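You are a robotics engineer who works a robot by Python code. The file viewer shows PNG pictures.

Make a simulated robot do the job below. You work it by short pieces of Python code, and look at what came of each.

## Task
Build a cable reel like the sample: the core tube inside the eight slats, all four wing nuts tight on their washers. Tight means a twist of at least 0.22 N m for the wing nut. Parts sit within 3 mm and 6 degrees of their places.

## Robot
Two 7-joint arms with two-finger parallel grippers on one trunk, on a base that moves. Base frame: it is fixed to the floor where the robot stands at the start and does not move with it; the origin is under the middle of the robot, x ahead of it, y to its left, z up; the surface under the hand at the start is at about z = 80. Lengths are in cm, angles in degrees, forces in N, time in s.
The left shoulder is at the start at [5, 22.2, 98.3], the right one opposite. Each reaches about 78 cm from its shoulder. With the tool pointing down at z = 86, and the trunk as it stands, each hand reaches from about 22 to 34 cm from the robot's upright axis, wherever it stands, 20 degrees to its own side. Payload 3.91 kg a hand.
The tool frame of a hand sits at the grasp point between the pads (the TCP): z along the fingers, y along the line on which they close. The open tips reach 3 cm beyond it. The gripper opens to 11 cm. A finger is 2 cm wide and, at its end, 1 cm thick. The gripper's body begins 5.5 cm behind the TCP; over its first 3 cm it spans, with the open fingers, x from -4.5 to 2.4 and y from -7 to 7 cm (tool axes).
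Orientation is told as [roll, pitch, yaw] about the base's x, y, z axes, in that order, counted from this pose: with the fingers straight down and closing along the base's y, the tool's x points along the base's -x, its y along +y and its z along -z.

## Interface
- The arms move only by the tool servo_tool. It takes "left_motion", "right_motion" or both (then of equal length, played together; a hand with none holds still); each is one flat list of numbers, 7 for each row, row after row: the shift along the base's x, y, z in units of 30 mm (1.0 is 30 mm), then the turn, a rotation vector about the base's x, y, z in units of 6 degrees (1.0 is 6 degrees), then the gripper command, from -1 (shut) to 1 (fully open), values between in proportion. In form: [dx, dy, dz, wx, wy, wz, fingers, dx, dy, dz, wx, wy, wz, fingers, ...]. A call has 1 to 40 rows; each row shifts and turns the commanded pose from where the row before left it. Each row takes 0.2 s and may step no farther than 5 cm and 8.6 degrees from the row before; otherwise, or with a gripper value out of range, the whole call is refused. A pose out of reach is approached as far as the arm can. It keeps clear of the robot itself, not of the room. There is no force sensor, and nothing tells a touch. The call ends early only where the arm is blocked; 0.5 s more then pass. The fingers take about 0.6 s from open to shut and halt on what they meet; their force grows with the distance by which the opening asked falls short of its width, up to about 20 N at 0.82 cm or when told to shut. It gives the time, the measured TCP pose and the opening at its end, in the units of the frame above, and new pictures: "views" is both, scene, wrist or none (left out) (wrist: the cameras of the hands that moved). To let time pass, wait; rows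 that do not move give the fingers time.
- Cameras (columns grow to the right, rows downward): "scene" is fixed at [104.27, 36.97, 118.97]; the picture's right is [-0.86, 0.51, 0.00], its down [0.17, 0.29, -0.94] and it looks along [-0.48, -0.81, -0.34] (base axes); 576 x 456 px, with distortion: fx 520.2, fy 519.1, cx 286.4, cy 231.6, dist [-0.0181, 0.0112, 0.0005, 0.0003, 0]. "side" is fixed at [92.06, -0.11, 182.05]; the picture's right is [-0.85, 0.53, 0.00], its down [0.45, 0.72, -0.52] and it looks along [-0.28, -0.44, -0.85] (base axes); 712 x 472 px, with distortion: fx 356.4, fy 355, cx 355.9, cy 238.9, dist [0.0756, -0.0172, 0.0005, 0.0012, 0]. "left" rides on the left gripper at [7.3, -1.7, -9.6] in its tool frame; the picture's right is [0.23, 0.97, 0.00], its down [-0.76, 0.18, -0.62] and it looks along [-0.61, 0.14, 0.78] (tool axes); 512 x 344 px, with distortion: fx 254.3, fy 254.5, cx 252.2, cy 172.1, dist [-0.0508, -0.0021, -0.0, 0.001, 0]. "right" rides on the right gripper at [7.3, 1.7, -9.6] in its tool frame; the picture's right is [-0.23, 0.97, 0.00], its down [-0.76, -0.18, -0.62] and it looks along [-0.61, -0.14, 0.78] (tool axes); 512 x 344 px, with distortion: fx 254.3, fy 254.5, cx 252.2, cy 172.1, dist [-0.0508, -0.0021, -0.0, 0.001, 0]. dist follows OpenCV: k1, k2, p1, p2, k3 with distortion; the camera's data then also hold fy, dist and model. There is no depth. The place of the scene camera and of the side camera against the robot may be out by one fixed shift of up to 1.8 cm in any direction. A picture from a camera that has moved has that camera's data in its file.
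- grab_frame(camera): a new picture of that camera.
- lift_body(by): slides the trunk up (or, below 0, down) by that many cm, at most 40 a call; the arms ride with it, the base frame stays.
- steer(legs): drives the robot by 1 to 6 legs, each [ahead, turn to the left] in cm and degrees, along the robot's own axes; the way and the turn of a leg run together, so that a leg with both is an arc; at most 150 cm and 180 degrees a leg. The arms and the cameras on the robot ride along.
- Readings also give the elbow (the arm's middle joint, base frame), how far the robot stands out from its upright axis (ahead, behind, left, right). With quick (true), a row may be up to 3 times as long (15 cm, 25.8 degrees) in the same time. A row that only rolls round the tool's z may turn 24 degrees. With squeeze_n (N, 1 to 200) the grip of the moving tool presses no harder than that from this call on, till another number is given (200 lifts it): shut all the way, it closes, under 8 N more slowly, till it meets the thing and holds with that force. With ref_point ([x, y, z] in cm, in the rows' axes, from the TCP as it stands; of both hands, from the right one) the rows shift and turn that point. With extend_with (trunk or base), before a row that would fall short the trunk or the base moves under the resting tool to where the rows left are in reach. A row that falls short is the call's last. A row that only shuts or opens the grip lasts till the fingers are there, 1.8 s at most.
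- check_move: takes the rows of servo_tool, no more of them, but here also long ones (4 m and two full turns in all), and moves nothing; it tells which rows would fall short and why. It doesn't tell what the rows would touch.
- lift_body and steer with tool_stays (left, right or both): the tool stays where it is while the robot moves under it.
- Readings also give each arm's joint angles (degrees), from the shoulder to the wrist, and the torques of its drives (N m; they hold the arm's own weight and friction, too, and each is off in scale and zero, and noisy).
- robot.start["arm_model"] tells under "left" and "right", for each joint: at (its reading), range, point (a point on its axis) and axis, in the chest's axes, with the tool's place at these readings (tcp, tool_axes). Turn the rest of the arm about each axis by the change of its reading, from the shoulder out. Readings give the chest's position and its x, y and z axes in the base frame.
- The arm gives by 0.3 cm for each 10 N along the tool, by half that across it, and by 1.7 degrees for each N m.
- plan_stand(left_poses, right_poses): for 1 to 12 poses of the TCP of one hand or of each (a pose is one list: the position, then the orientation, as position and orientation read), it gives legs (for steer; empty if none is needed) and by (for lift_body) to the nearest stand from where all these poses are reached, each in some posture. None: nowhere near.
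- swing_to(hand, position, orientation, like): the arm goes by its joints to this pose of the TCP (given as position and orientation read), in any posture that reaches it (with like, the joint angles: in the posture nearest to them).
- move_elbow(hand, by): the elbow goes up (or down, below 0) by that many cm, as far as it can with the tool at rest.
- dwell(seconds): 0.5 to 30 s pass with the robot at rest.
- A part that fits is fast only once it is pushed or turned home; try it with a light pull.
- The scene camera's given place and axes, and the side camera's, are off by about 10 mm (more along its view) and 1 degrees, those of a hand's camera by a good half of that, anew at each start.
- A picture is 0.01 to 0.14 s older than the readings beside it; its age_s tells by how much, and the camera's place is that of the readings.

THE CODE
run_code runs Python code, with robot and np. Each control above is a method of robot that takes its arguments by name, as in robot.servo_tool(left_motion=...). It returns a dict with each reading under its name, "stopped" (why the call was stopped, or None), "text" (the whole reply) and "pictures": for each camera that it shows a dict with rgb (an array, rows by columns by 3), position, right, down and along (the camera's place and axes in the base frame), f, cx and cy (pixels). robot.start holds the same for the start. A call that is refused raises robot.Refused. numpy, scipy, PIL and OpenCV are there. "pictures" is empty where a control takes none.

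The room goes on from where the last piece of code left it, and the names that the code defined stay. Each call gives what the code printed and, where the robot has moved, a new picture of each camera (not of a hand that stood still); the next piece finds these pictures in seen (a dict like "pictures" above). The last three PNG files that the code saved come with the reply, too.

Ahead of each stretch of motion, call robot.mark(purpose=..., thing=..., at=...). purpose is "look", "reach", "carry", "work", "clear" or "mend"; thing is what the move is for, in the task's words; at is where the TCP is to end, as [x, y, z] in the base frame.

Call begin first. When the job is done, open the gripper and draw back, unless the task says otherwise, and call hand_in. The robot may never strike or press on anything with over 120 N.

Request:
begin()

```text
The code runs in /workdir/runs/start0.
clock: 0.0
left_position: [39.59, -7.91, 99.42]
left_orientation: [0.0, 0.0, 0.0]
left_width: 11.0
left_joint angles: [103.8, -5.6, -66.4, 70.7, 96.5, -115.2, 80.7]
left_joint torques: [12.75, 1.28, 5.92, -0.37, -0.07, -0.04, -0.11]
left_elbow: [33.6, 17.67, 106.08]
right_position: [35.1, -40.73, 101.64]
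right_orientation: [0.1, 0.0, 0.0]
right_width: 10.99
right_joint angles: [0.0, 125.5, 13.8, 97.6, 127.3, -96.6, 14.3]
right_joint torques: [5.26, 9.34, 3.97, -1.79, 0.13, 0.11, 0.02]
right_elbow: [6.97, -46.04, 115.85]
trunk travel left (down, up): [-22.5, 25.7]
robot x, y, heading: [-0.17, 0.12, 0.0]
stands out: [44.1, 29.3, 29.3, 53.1]
chest position: [0.02, 0.05, 98.35]
chest axes: [[1.0, 0.0, 0.0], [0.0, 1.0, 0.0], [0.0, 0.0, 1.0]]
at 0 s; pictures: scene, right, left, side
```

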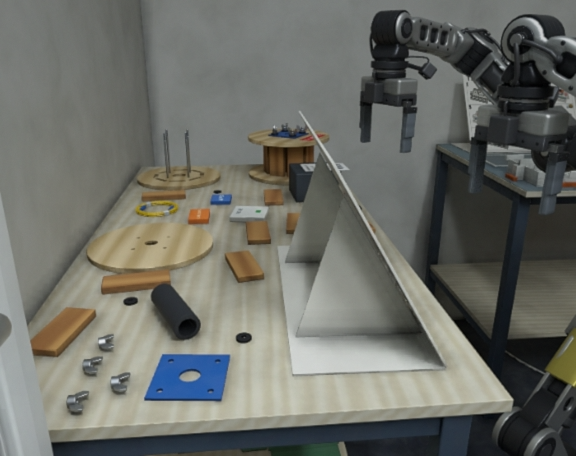

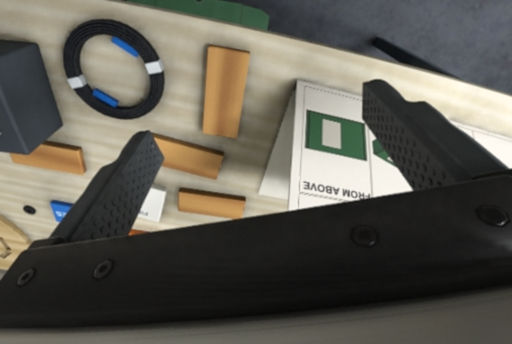

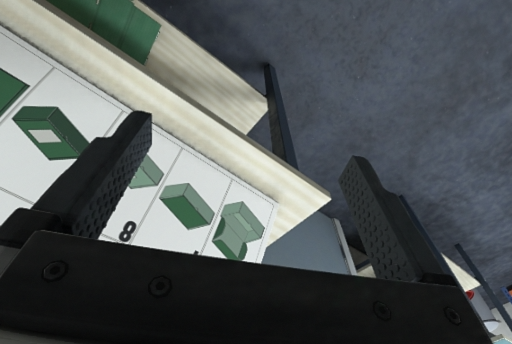

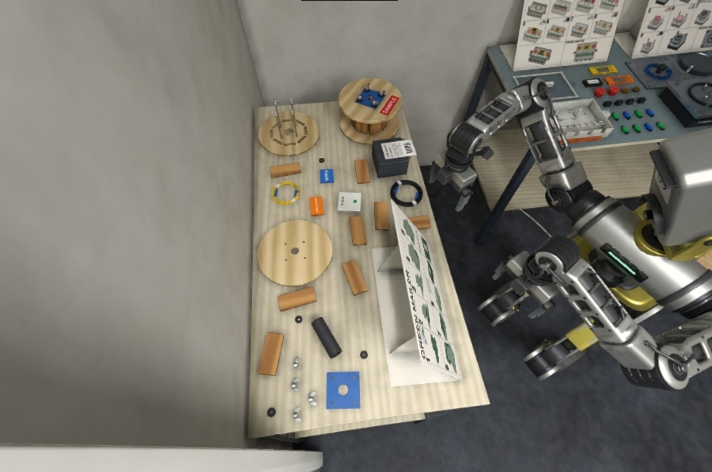

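```python
import numpy as np, cv2, os
from PIL import Image
print(os.getcwd(), os.listdir('.'))
S=robot.start
print(S.keys())
print(S['text'])
for k,v in S['pictures'].items():
    print(k,{a:(b if a!='rgb' else b.shape) for a,b in v.items()})
print(S['arm_model'])
def crop(img,x0,y0,x1,y1,s=4,name='c.png'):
    c=cv2.resize(img[y0:y1,x0:x1],None,fx=s,fy=s,interpolation=cv2.INTER_CUBIC)
    Image.fromarray(c).save(name)
crop(S['pictures']['side']['rgb'],240,60,500,260,5,'a.png')
crop(S['pictures']['side']['rgb'],240,240,500,450,5,'b.png')
crop(S['pictures']['scene']['rgb'],100,100,380,260,5,'c.png')
```

```text
/workdir/runs/start0 ['now.json', '.link', '.new', '.mark', '.shown', 'printed.txt', 'pics']
dict_keys(['stopped', 'text', 'clock', 'left_position', 'left_orientation', 'left_width', 'left_joint angles', 'left_joint torques', 'left_elbow', 'right_position', 'right_orientation', 'right_width', 'right_joint angles', 'right_joint torques', 'right_elbow', 'trunk travel left (down, up)', 'robot x, y, heading', 'stands out', 'chest position', 'chest axes', 'pictures', 'arm_model'])
clock: 0.0
left_position: [39.59, -7.91, 99.42]
left_orientation: [0.0, 0.0, 0.0]
left_width: 11.0
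left_joint angles: [103.8, -5.6, -66.4, 70.7, 96.5, -115.2, 80.7]
left_joint torques: [12.75, 1.28, 5.92, -0.37, -0.07, -0.04, -0.11]
left_elbow: [33.6, 17.67, 106.08]
right_position: [35.1, -40.73, 101.64]
right_orientation: [0.1, 0.0, 0.0]
right_width: 10.99
right_joint angles: [0.0, 125.5, 13.8, 97.6, 127.3, -96.6, 14.3]
right_joint torques: [5.26, 9.34, 3.97, -1.79, 0.13, 0.11, 0.02]
right_elbow: [6.97, -46.04, 115.85]
trunk travel left (down, up): [-22.5, 25.7]
robot x, y, heading: [-0.17, 0.12, 0.0]
stands out: [44.1, 29.3, 29.3, 53.1]
chest position: [0.02, 0.05, 98.35]
chest axes: [[1.0, 0.0, 0.0], [0.0, 1.0, 0.0], [0.0, 0.0, 1.0]]
scene {'position': array([104.27,  36.97, 118.97]), 'right': array([-0.8612,  0.5083,  0.    ]), 'down': array([ 0.174 ,  0.2948, -0.9396]), 'along': array([-0.4776, -0.8092, -0.3423]), 'f': 520.2, 'cx': 286.4, 'cy': 231.6, 'fy': 519.1, 'dist': array([-0.0181,  0.0112,  0.0005,  0.0003,  0.    ]), 'model': 'radial', 'age_s': 0.063, 'rgb': (456, 576, 3)}
right {'position': array([ 27.61, -39.08, 111.07]), 'right': array([2.286e-01, 9.735e-01, 4.000e-04]), 'down': array([ 0.7616, -0.1791,  0.6228]), 'along': array([ 0.6063, -0.142 , -0.7824]), 'f': 254.3, 'cx': 252.2, 'cy': 172.1, 'fy': 254.5, 'dist': array([-0.0508, -0.0021, -0.    ,  0.001 ,  0.    ]), 'model': 'radial', 'age_s': 0.054, 'rgb': (344, 512, 3)}
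left {'position': array([ 32.47,  -9.46, 108.99]), 'right': array([-2.272e-01,  9.738e-01,  8.000e-04]), 'down': array([0.7626, 0.1774, 0.6221]), 'along': array([ 0.6057,  0.1419, -0.7829]), 'f': 254.3, 'cx': 252.2, 'cy': 172.1, 'fy': 254.5, 'dist': array([-0.0508, -0.0021, -0.    ,  0.001 ,  0.    ]), 'model': 'radial', 'age_s': 0.053, 'rgb': (344, 512, 3)}
side {'position': array([ 9.2060e+01, -1.1000e-01,  1.8205e+02]), 'right': array([-0.8464,  0.5325,  0.    ]), 'down': array([ 0.4544,  0.7223, -0.5213]), 'along': array([-0.2776, -0.4412, -0.8534]), 'f': 356.4, 'cx': 355.9, 'cy': 238.9, 'fy': 355.0, 'dist': array([ 0.0756, -0.0172,  0.0005,  0.0012,  0.    ]), 'model': 'radial', 'age_s': 0.098, 'rgb': (472, 712, 3)}
{'left': {'at': [103.76, -5.62, -66.4, 70.69, 96.47, -115.17, 80.66], 'range': [[-66.0, 170.0], [-23.0, 147.0], [-147.0, 147.0], [2.0, 144.0], [-164.0, 164.0], [-115.0, 115.0], [-172.0, 172.0]], 'point': [[5.0, 15.78, 0.0], [5.0, 22.22, 0.0], [13.63, 21.35, 2.11], [33.4, 17.49, 7.78], [36.71, 9.67, 11.9], [39.6, -7.81, 20.23], [39.6, -7.81, 14.73]], 'axis': [[0.0, -1.0, 0.0], [-0.2378, 0.0, 0.9713], [-0.9666, 0.0979, -0.2367], [0.1798, -0.3985, -0.8994], [-0.1476, 0.893, -0.4252], [-0.9866, -0.163, 0.0003], [0.0003, -0.0001, 1.0]], 'slides': [False, False, False, False, False, False, False], 'tcp': [39.59, -7.81, 1.23], 'tool_axes': [[-1.0, -0.0006, 0.0003], [-0.0006, 1.0, 0.0001], [-0.0003, 0.0001, -1.0]]}, 'right': {'at': [-0.03, 125.53, 13.81, 97.59, 127.28, -96.61, 14.28], 'range': [[-66.0, 170.0], [-23.0, 147.0], [-147.0, 147.0], [2.0, 144.0], [-164.0, 164.0], [-115.0, 115.0], [-172.0, 172.0]], 'point': [[5.0, -15.78, 0.0], [5.0, -22.22, 0.0], [5.0, -29.49, 5.19], [6.95, -46.16, 17.68], [16.08, -45.48, 19.95], [34.93, -40.69, 22.21], [34.93, -40.69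, 16.71]], 'axis': [[0.0, -1.0, 0.0], [-1.0, 0.0, 0.0005], [0.0003, -0.8138, 0.5812], [-0.2383, 0.5644, 0.7904], [0.9627, 0.2449, 0.1153], [0.2466, -0.9691, 0.0], [0.0002, 0.0001, -1.0]], 'slides': [False, False, False, False, False, False, False], 'tcp': [34.94, -40.69, 3.21], 'tool_axes': [[-1.0, 0.0, -0.0002], [0.0, 1.0, 0.0001], [0.0002, 0.0001, -1.0]]}}
at 0 s; pictures: a.png, b.png, c.png
```

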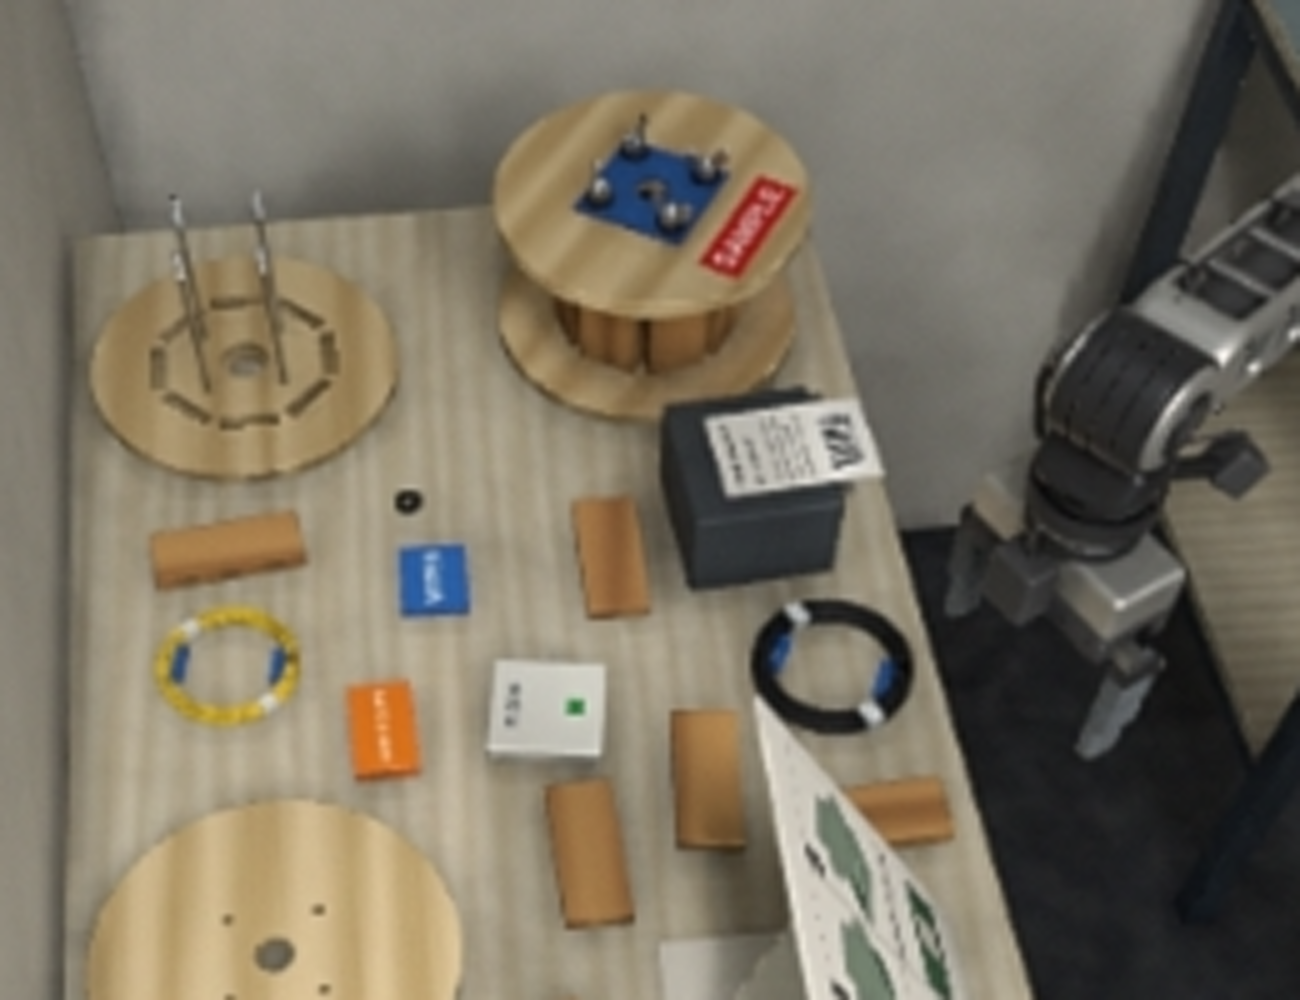

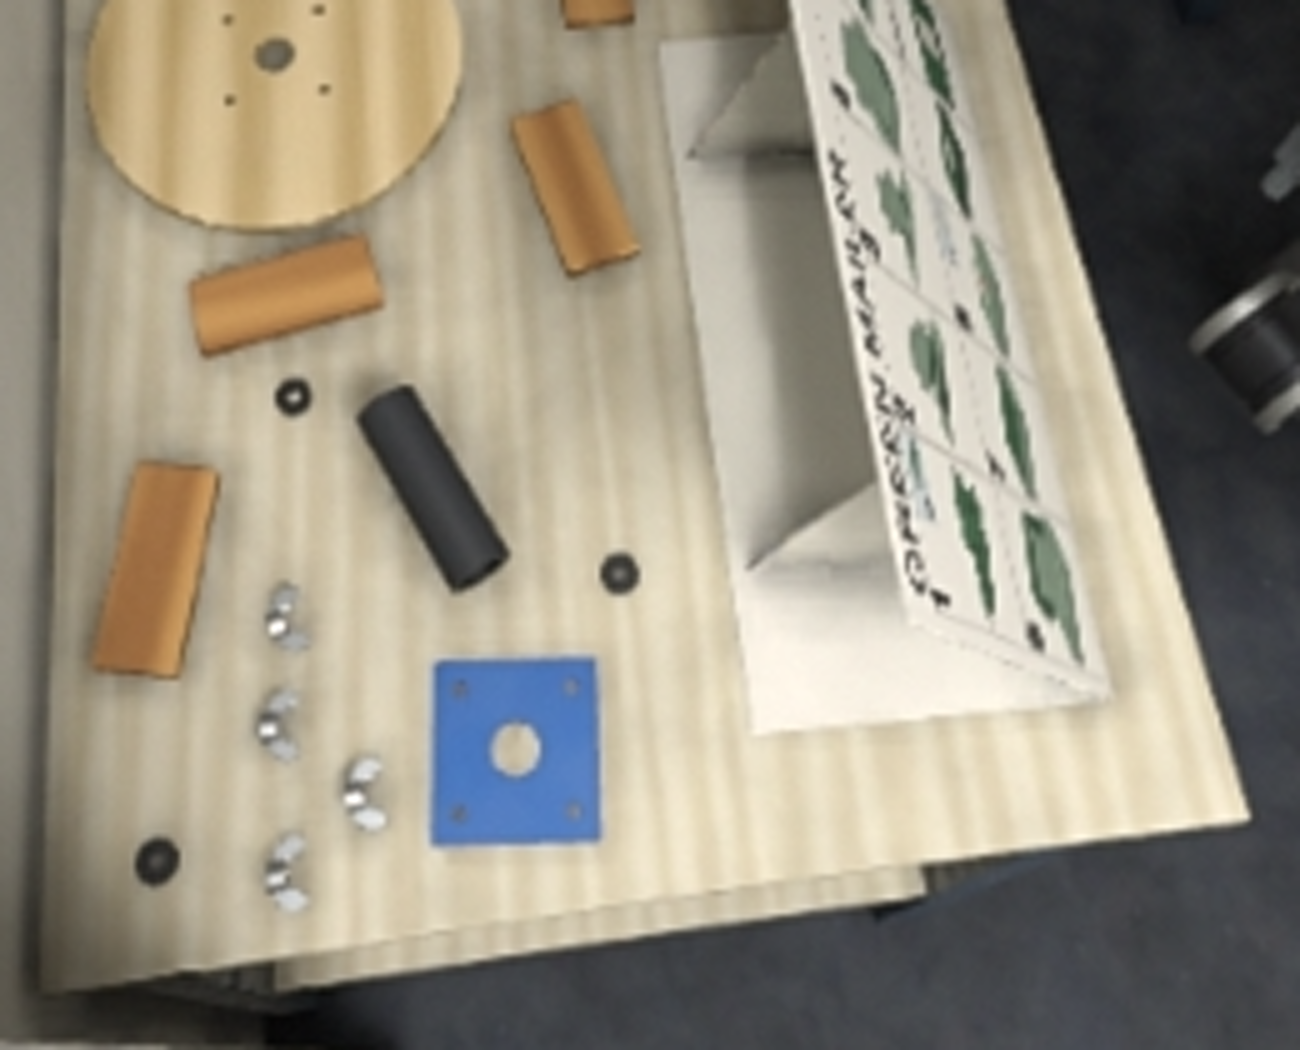

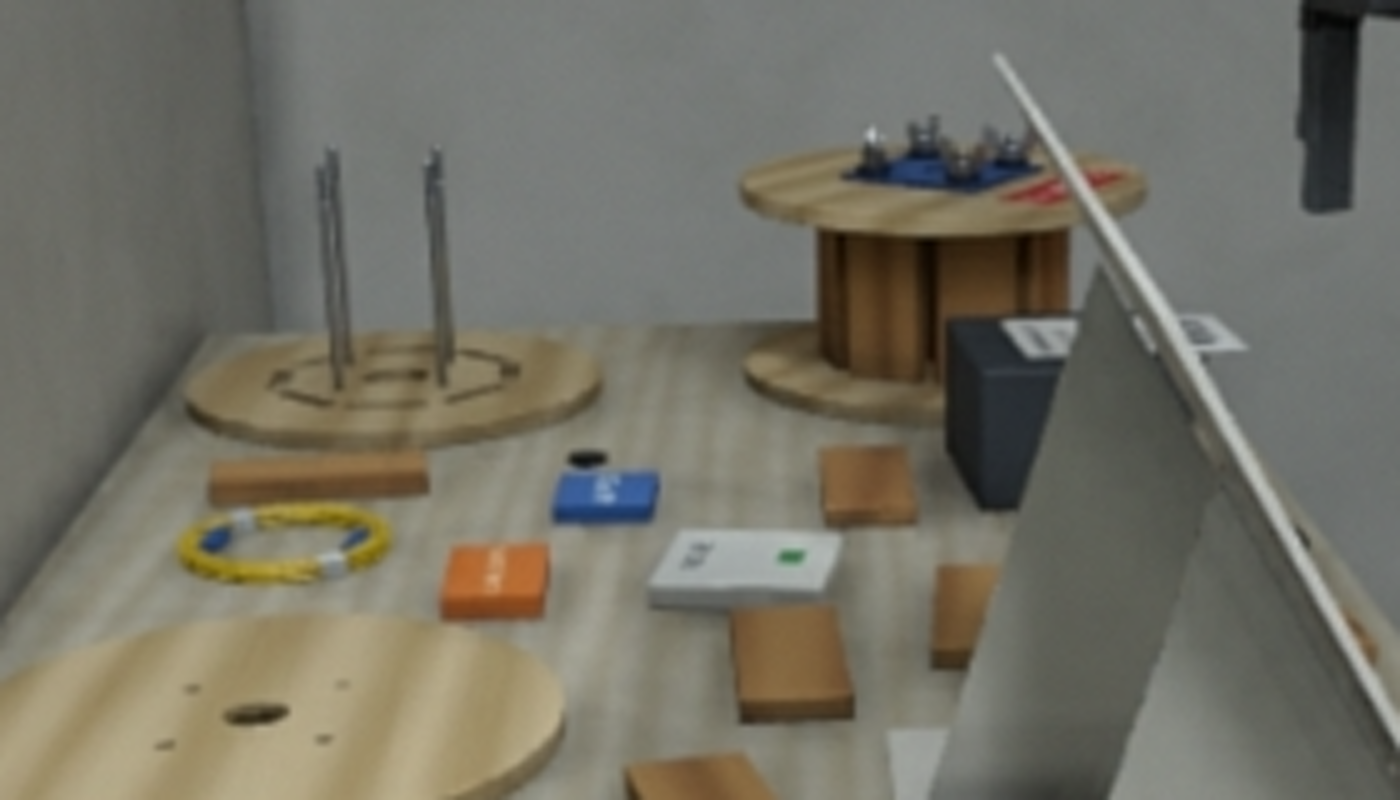

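```python
def KD(p):
    K=np.array([[p['f'],0,p['cx']],[0,p['fy'],p['cy']],[0,0,1.]]);return K,np.array(p['dist'],float)
def Rcam(p): # rows: right, down, along
    R=np.array([p['right'],p['down'],p['along']],float)
    u,s,vt=np.linalg.svd(R);return u@vt
def proj(p,P):
    P=np.atleast_2d(np.array(P,float));K,D=KD(p)
    c=(P-np.array(p['position']))@Rcam(p).T
    x=c[:,0]/c[:,2];y=c[:,1]/c[:,2];r2=x*x+y*y
    k=1+D[0]*r2+D[1]*r2*r2+D[4]*r2**3
    xd=x*k+2*D[2]*x*y+D[3]*(r2+2*x*x);yd=y*k+D[2]*(r2+2*y*y)+2*D[3]*x*y
    out=np.stack([K[0,0]*xd+K[0,2],K[1,1]*yd+K[1,2]],1)
    out[(c[:,2]<=0)|(r2>3.5)]=-1e4
    return out
def ray(p,uv):
    K,D=KD(p);uv=np.array(uv,float).reshape(-1,1,2)
    n=cv2.undistortPointsIter(uv,K,D,None,None,(3,50,1e-9)).reshape(-1,2)
    d=np.c_[n,np.ones(len(n))]@Rcam(p);return d/np.linalg.norm(d,axis=1)[:,None]
def onz(p,uv,z):
    d=ray(p,uv);o=np.array(p['position']);t=(z-o[2])/d[:,2];return o+d*t[:,None]
def tri(obs):
    A=np.zeros((3,3));b=np.zeros(3)
    for p,uv in obs:
        d=ray(p,uv)[0];M=np.eye(3)-np.outer(d,d);A+=M;b+=M@np.array(p['position'])
    X=np.linalg.solve(A,b)
    return X,[np.round(proj(p,X)[0]-np.array(uv),1) for p,uv in obs]
def ortho(p,x0,x1,y0,y1,z,s=10,name=None,grid=5,img=None):
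    # image: up = +x, left=+y
    xs=np.arange(x1,x0,-1/s);ys=np.arange(y1,y0,-1/s)
    Y,X=np.meshgrid(ys,xs);P=np.c_[X.ravel(),Y.ravel(),np.full(X.size,z)]
    uv=proj(p,P).astype(np.float32)
    o=cv2.remap(p['rgb'] if img is None else img,uv[:,0].reshape(X.shape),uv[:,1].reshape(X.shape),cv2.INTER_CUBIC).copy()
    if grid:
        ov=o.copy()
        for x in np.arange(np.ceil(x0/grid)*grid,x1,grid):
            r=int(round((x1-x)*s));cv2.line(ov,(0,r),(o.shape[1],r),(0,255,255),1)
        for y in np.arange(np.ceil(y0/grid)*grid,y1,grid):
            c=int(round((y1-y)*s));cv2.line(ov,(c,0),(c,o.shape[0]),(0,255,255),1)
        o=cv2.addWeighted(o,.7,ov,.3,0)
        for x in np.arange(np.ceil(x0/grid)*grid,x1,grid):
            r=int(round((x1-x)*s));cv2.putText(o,'%g'%x,(2,r-2),0,.4,(255,0,0),1)
        for y in np.arange(np.ceil(y0/grid)*grid,y1,grid):
            c=int(round((y1-y)*s));cv2.putText(o,'%g'%y,(c+1,12),0,.4,(255,0,0),1)
    if name: Image.fromarray(o).save(name)
    return o
P0=S['pictures']
o=ortho(P0['side'],-5,115,-125,15,80,10,'a.png',10)
o=ortho(P0['scene'],-5,115,-125,15,80,10,'b.png',10)
```

```text
at 0 s; pictures: a.png, b.png
```

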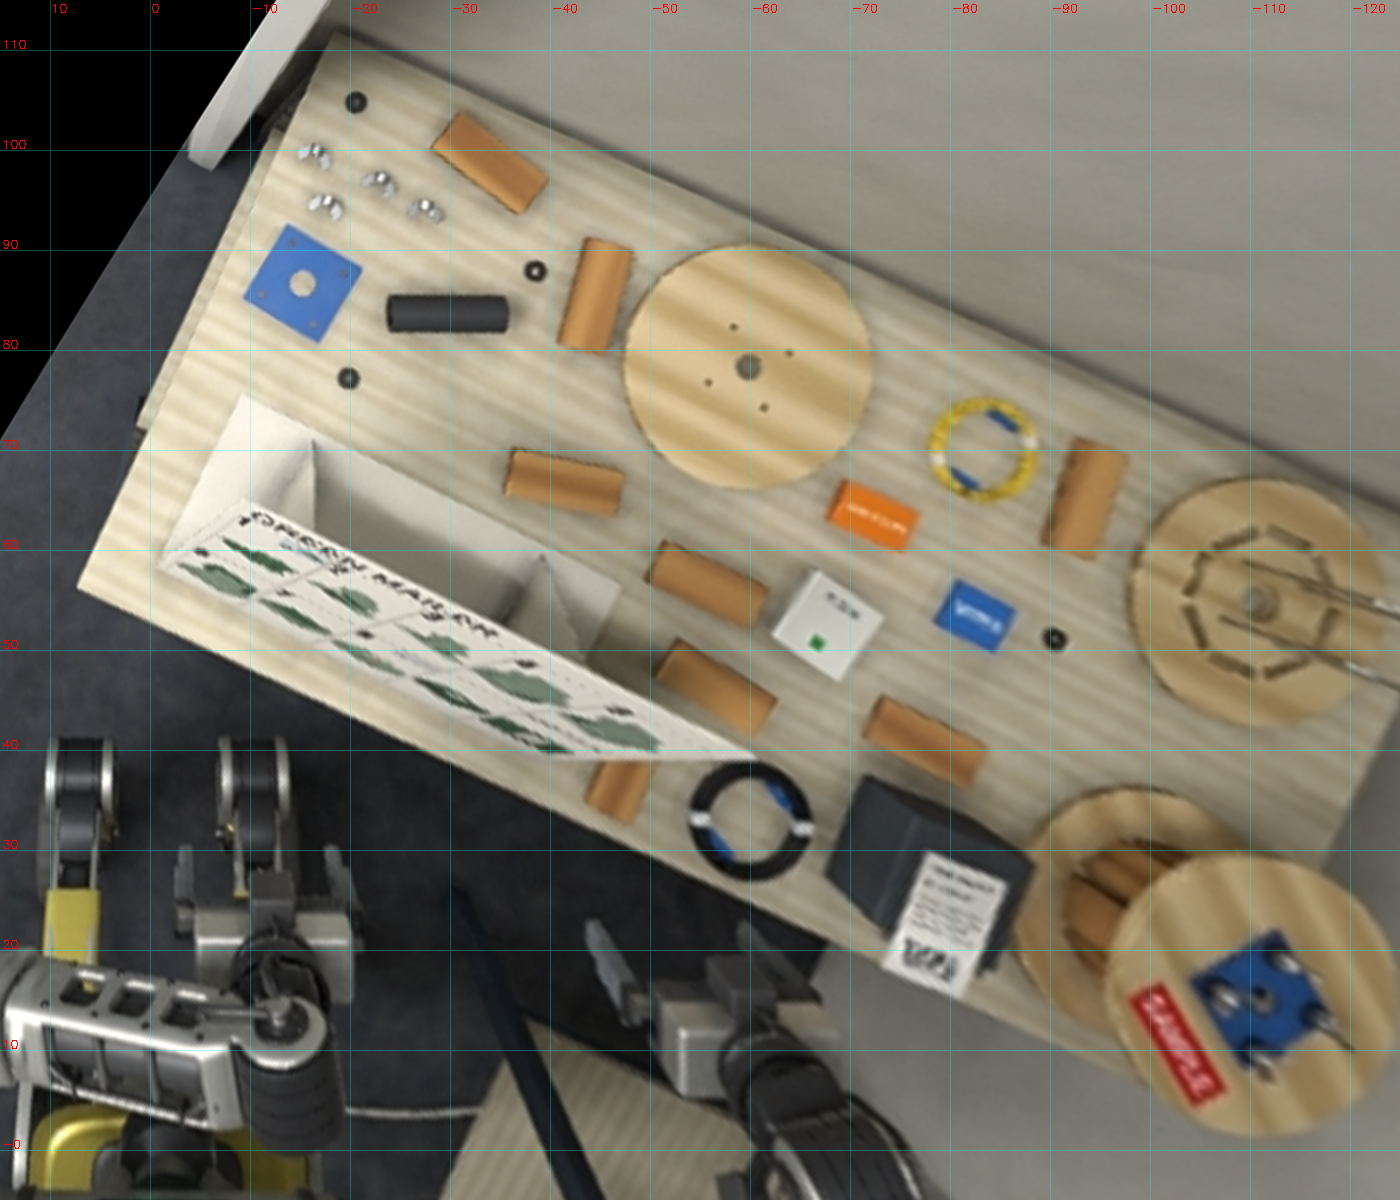

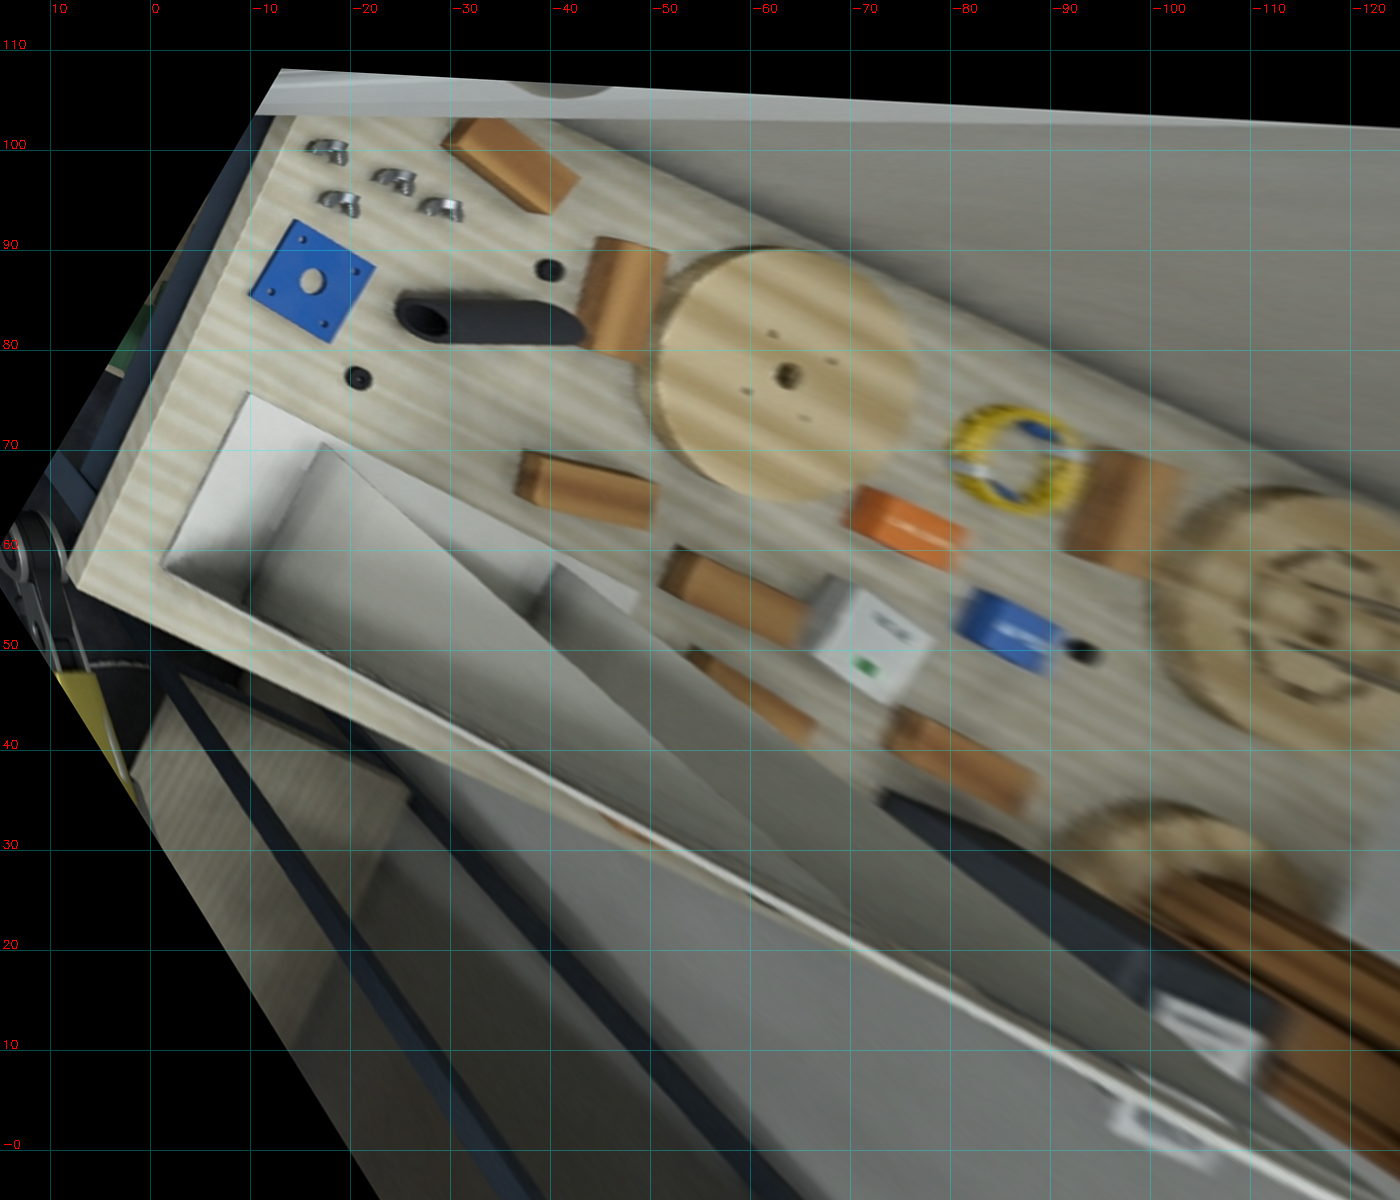

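```python
o=ortho(P0['side'],-110,130,-150,70,80,5,'a.png',20)
o=ortho(P0['side'],-130,130,-190,70,0,4,'b.png',20)
crop(P0['side']['rgb'],400,0,712,400,3.5,'c.png')
```

```text
at 0 s; pictures: a.png, b.png, c.png
```

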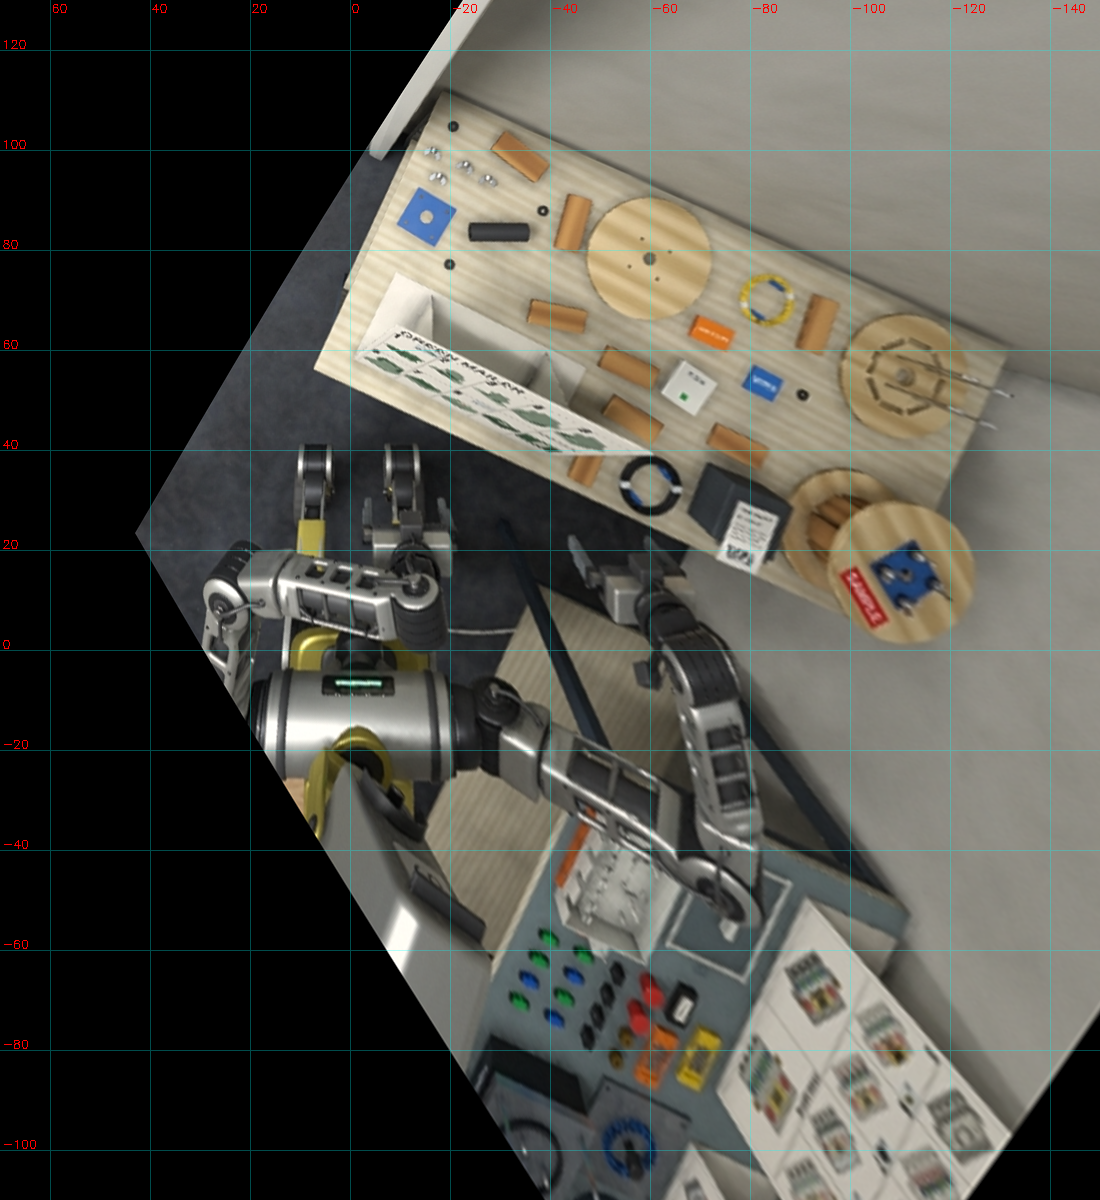

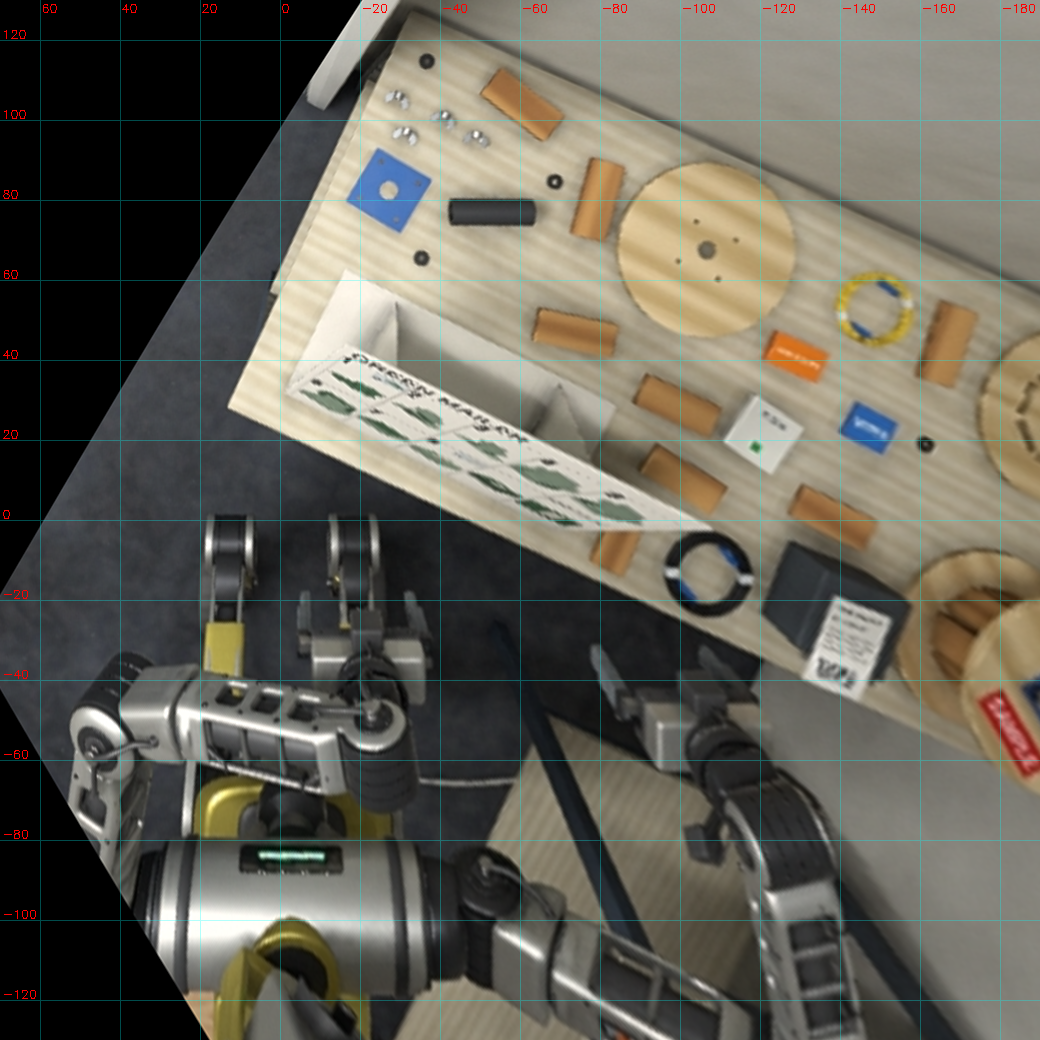

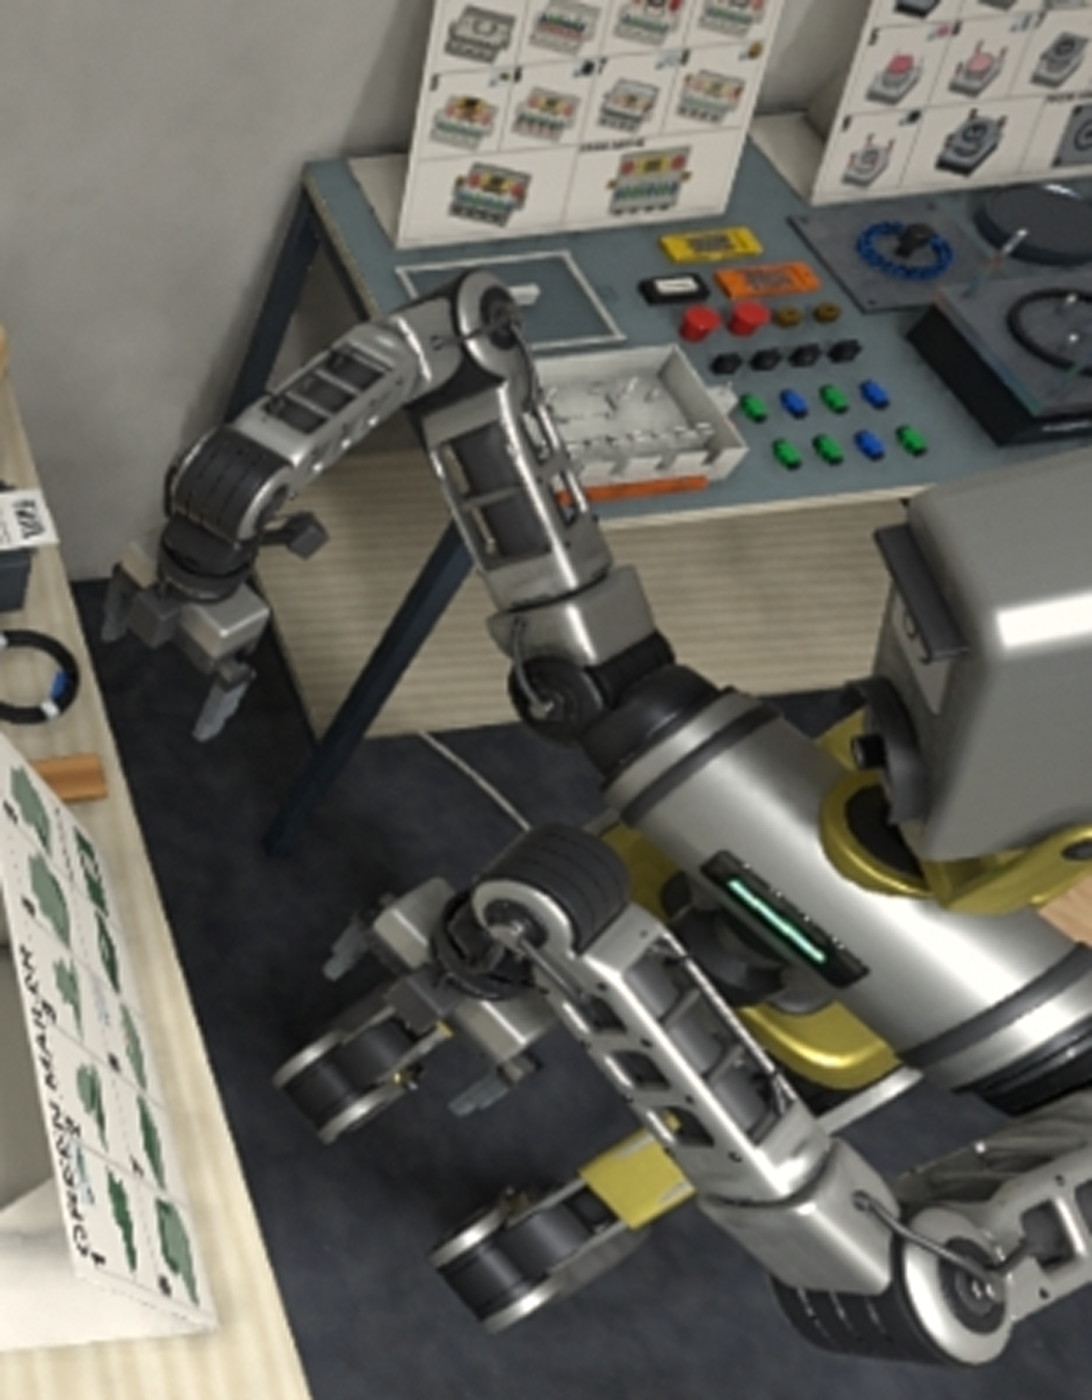

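```python
import time
def grab(cam,n=1):
    acc=None
    for i in range(n):
        r=robot.grab_frame(camera=cam)
        p=r['pictures'][cam]
        acc=p['rgb'].astype(float) if acc is None else acc+p['rgb']
    p=dict(p);p['rgb']=np.clip(acc/n+.5,0,255).astype(np.uint8)
    return p
t=time.time()
sd0=grab('side',8);sc0=grab('scene',8);L0=grab('left',4);R0=grab('right',4)
print(time.time()-t)
r=robot.grab_frame(camera='side');print(r['text'])
print(onz(sd0,[(490,404),(249,438.5),(255,107),(420,175)],80))
TH=np.radians(-25.2)
U=np.array([np.cos(TH),np.sin(TH),0]);V=np.array([-np.sin(TH),np.cos(TH),0]);Z=np.array([0,0,1.])
RT=np.c_[U,V,Z]   # table->base
def B(p): return np.array(p,float)@RT.T
def T(p): return np.array(p,float)@RT
def tcam(p):
    q=dict(p)
    for k in ['position','right','down','along']: q[k]=T(p[k])
    return q
ortho(tcam(sd0),40,115,-100,40,80,10,'a.png',10)
crop(sc0['rgb'],20,210,300,430,5,'b.png')
crop(sc0['rgb'],340,0,576,230,5,'c.png')
```

```text
12.206166744232178
taken
[[  56.3023473     7.53393018   80.        ]
 [ 111.68072204  -18.16971579   80.        ]
 [  60.06852693 -131.79084334   80.        ]
 [  23.52364308  -63.93984113   80.        ]]
at 0 s; pictures: a.png, b.png, c.png
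```

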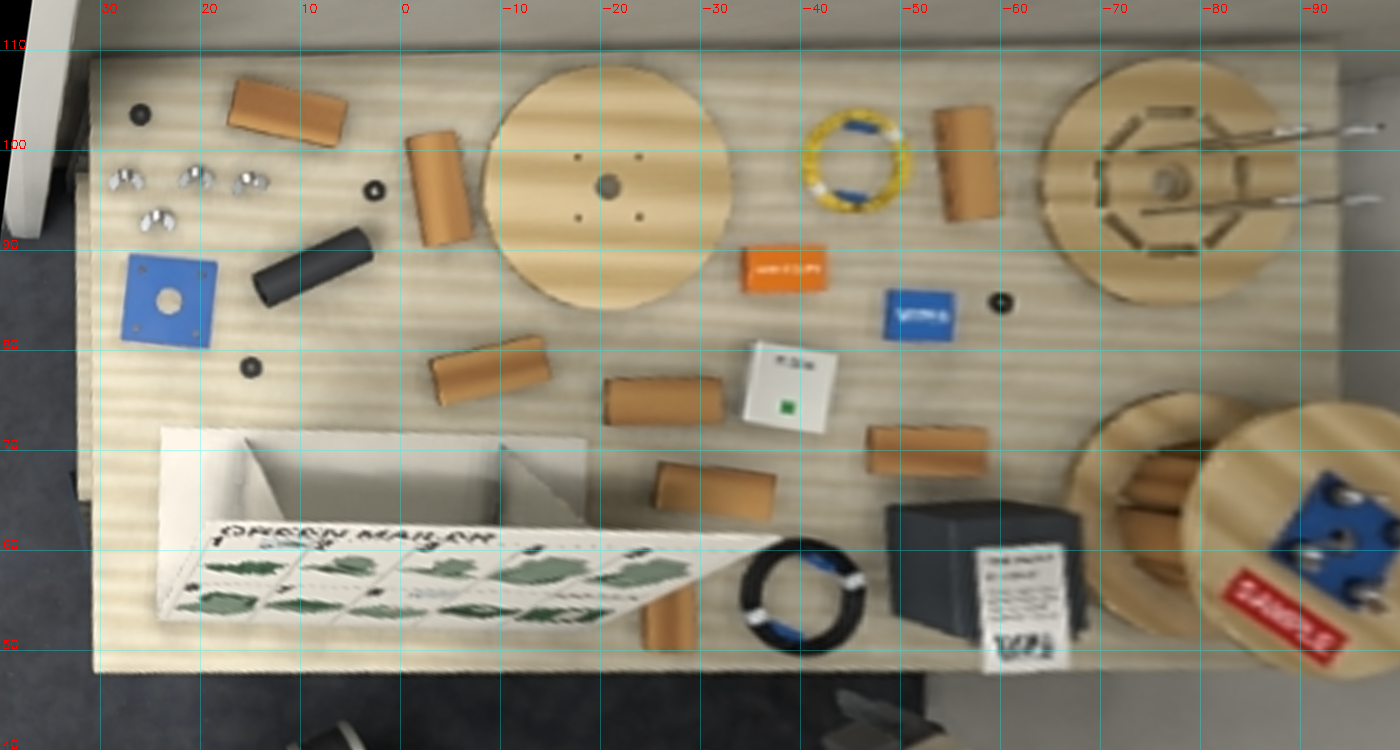

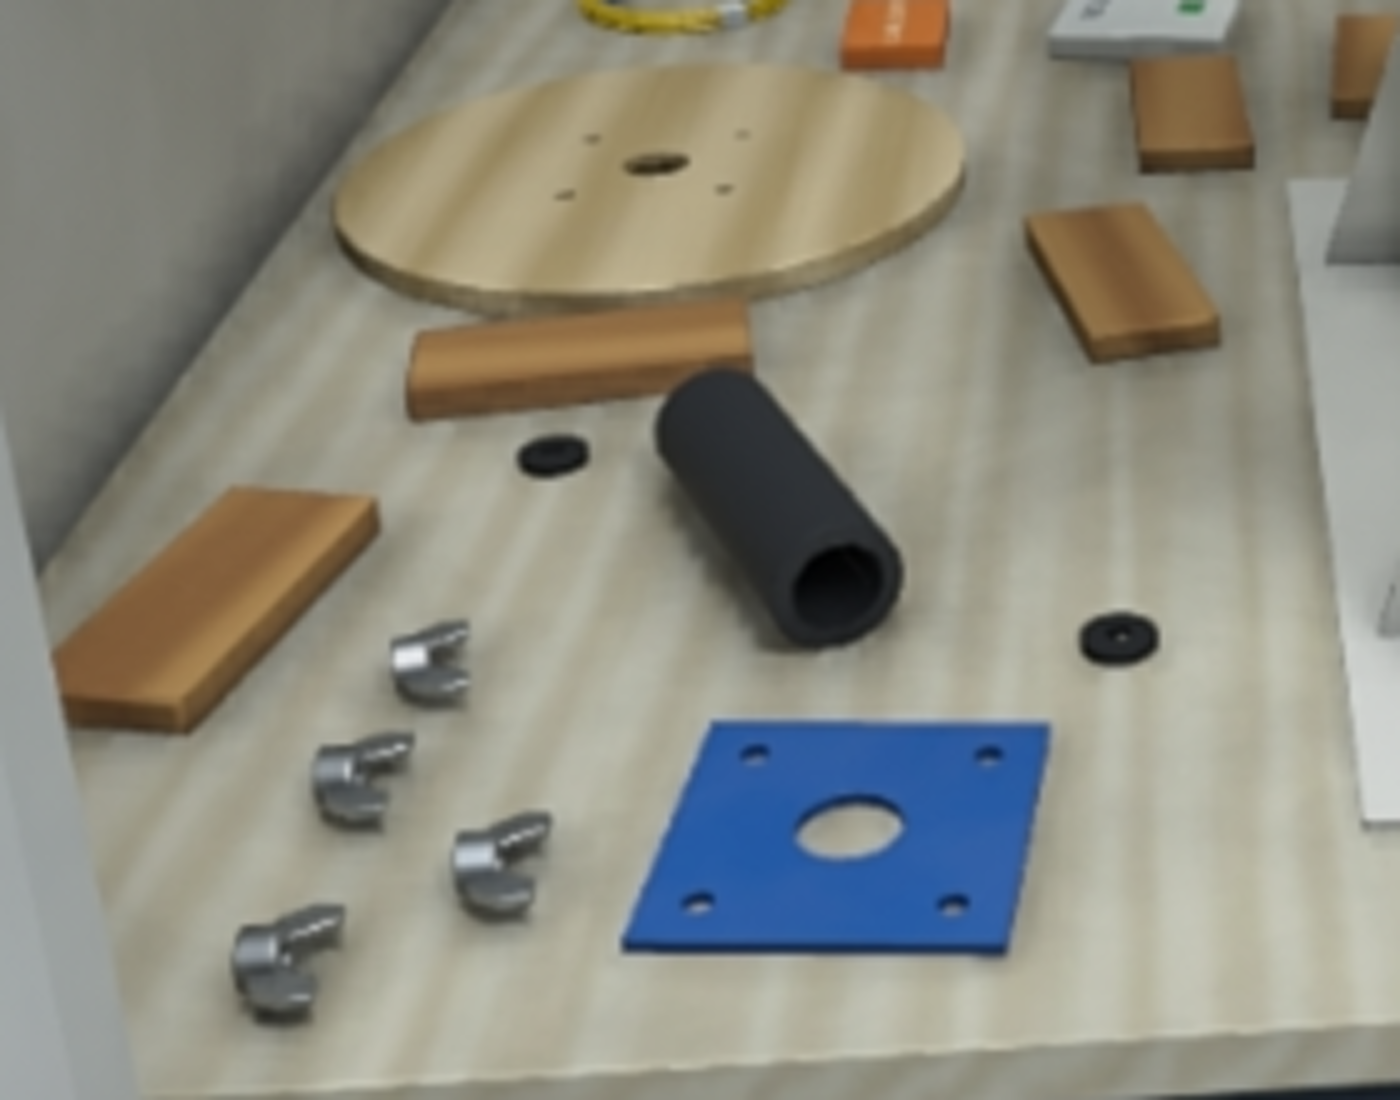

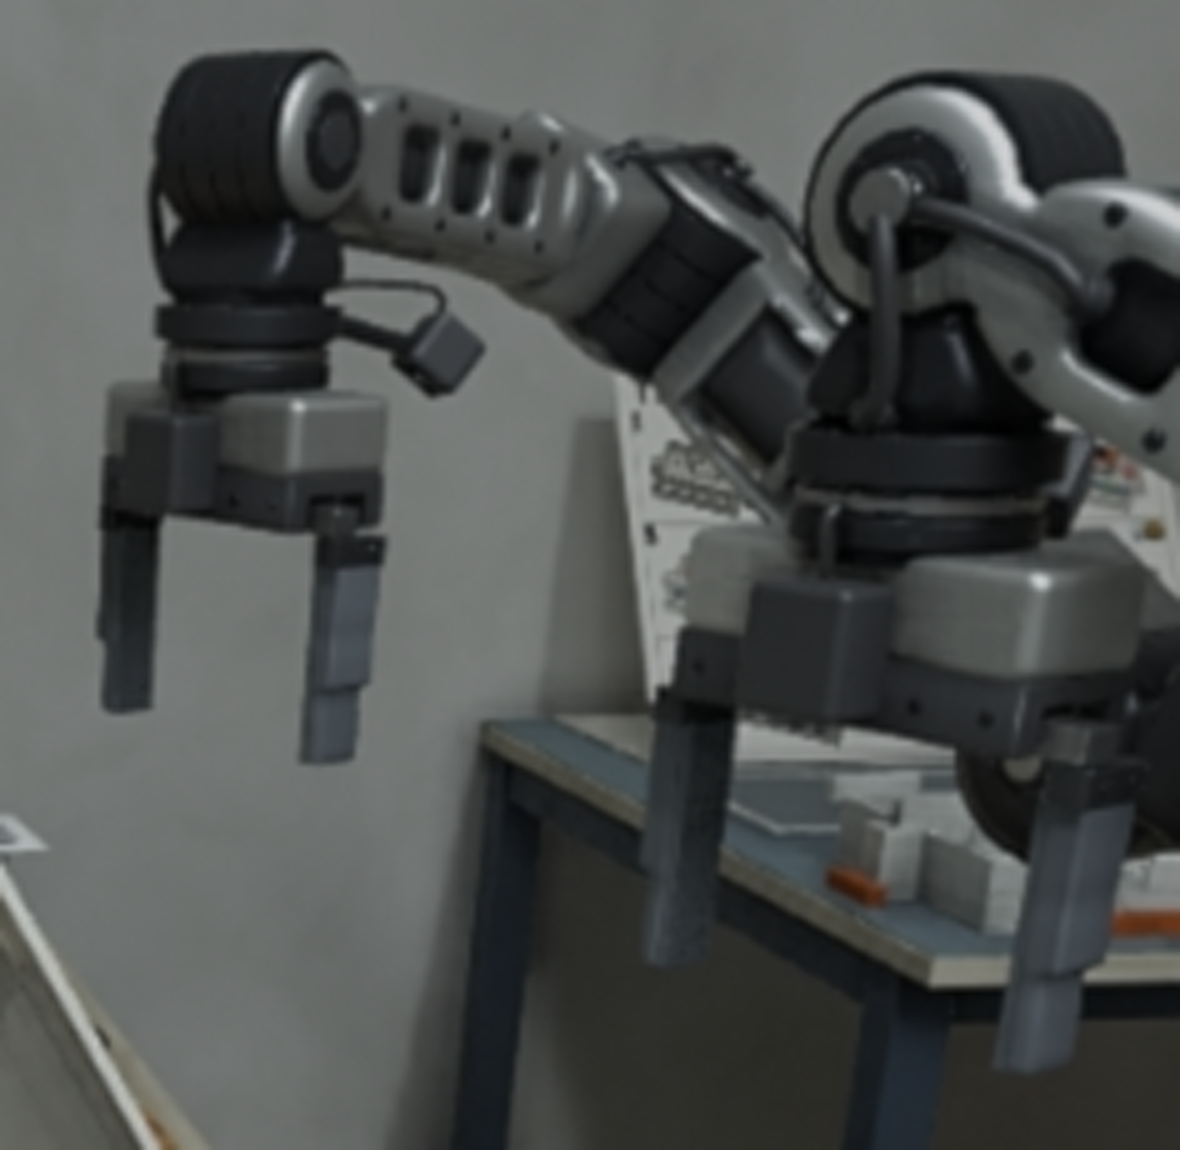

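```python
from scipy.spatial.transform import Rotation as Rot
from scipy.optimize import least_squares
AM=S['arm_model']
def rv(v): return Rot.from_rotvec(v).as_matrix()
def FK(hand,q,full=False):
    m=AM[hand];R=np.eye(3);t=np.zeros(3);pts=[];axs=[]
    for i in range(7):
        a=np.array(m['axis'][i]);a/=np.linalg.norm(a);p=np.array(m['point'][i])
        pts.append(R@p+t);axs.append(R@a)
        Ri=rv(a*np.radians(q[i]-m['at'][i]))
        t=R@(p-Ri@p)+t;R=R@Ri
    P=R@np.array(m['tcp'])+t;Rt=R@np.array(m['tool_axes']).T
    if full: return P,Rt,np.array(pts),np.array(axs)
    return P,Rt
for h in ['left','right']:
    P,Rt,pts,axs=FK(h,np.zeros(7),True);print(h,P.round(2),Rt.round(2),pts.round(2),axs.round(2),sep='\n')
def side_by(ims,name):
    H=max(i.shape[0] for i in ims)
    Image.fromarray(np.hstack([np.pad(i,((0,H-i.shape[0]),(0,0),(0,0))) for i in ims])).save(name)
def zoom(img,x0,y0,x1,y1,s=4,tick=10,gain=1.,pts=None,gamma=1.,lines=None):
    x0,y0,x1,y1=[int(round(a)) for a in (x0,y0,x1,y1)]
    M=np.array([[s,0,-x0*s],[0,s,-y0*s]],float)
    im=img
    if gain!=1 or gamma!=1: im=(np.clip((img/255.*gain),0,1)**gamma*255).astype(np.uint8)
    c=cv2.warpAffine(im,M,(int((x1-x0)*s),int((y1-y0)*s)),flags=cv2.INTER_CUBIC).copy()
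    if tick:
        for x in range(int(np.ceil(x0/tick))*tick,x1,tick):
            X=int((x-x0)*s);cv2.line(c,(X,0),(X,6),(255,255,0),1);cv2.putText(c,str(x),(X+1,16),0,.35,(255,255,0),1)
        for y in range(int(np.ceil(y0/tick))*tick,y1,tick):
            Y=int((y-y0)*s);cv2.line(c,(0,Y),(6,Y),(255,255,0),1);cv2.putText(c,str(y),(7,Y+4),0,.35,(255,255,0),1)
    if pts is not None:
        for u,v in pts:
            if abs(u)<5e3: cv2.circle(c,(int(round((u-x0)*s*16)),int(round((v-y0)*s*16))),24,(255,0,0),-1,cv2.LINE_AA,4)
    if lines is not None:
        for L in lines:
            L=np.array(L);L=L[np.abs(L[:,0])<5e3]
            if len(L)>1: cv2.polylines(c,[np.round((L-[x0,y0])*s*16).astype(np.int32)],False,(0,255,0),1,cv2.LINE_AA,4)
    return c
def save(im,name): Image.fromarray(im).save(name)
R0t=np.array([[-1,0,0],[0,1,0],[0,0,-1.]])
def Rtool(o): return Rot.from_euler('xyz',o,degrees=True).as_matrix()@R0t
def tips(P,R,w):
    return np.array([P+R@np.array([x,s*(w/2+d),3]) for s in(-1,1) for x in(-1,1) for d in (0,1)])
tp=np.vstack([tips(np.array(S[h+'_position']),Rtool(S[h+'_orientation']),11) for h in['left','right']])
save(zoom(sc0['rgb'],340,100,576,230,5,pts=proj(sc0,tp),gamma=.7),'a.png')
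save(zoom(sd0['rgb'],410,140,570,330,6,pts=proj(sd0,tp),gamma=.6),'b.png')
side_by([zoom(R0['rgb'],0,0,512,280,2,20,pts=proj(R0,tp[8:]),gamma=.7)],'c.png')
```

```text
left
[  4.99  22.23 -77.56]
[[-1.  0. -0.]
 [ 0.  1.  0.]
 [ 0.  0. -1.]]
[[  5.    15.78   0.  ]
 [  5.    22.22   0.  ]
 [  5.    22.22  -8.93]
 [  7.    22.23 -29.76]
 [  4.99  22.22 -38.98]
 [  5.    22.22 -58.56]
 [  5.    22.23 -64.06]]
[[ 0. -1.  0.]
 [ 1.  0. -0.]
 [ 0. -0.  1.]
 [ 0. -1.  0.]
 [ 0.  0.  1.]
 [ 0. -1. -0.]
 [ 0. -0.  1.]]
right
[  5.   -22.23 -77.55]
[[-1. -0. -0.]
 [-0.  1.  0.]
 [ 0.  0. -1.]]
[[  5.   -15.78   0.  ]
 [  5.   -22.22   0.  ]
 [  5.   -22.22  -8.93]
 [  7.   -22.22 -29.76]
 [  5.   -22.22 -38.97]
 [  5.   -22.23 -58.55]
 [  5.   -22.23 -64.05]]
[[ 0. -1.  0.]
 [-1.  0. -0.]
 [ 0. -0. -1.]
 [ 0. -1.  0.]
 [-0. -0. -1.]
 [ 0. -1. -0.]
 [-0.  0. -1.]]
at 0 s; pictures: a.png, b.png, c.png
```

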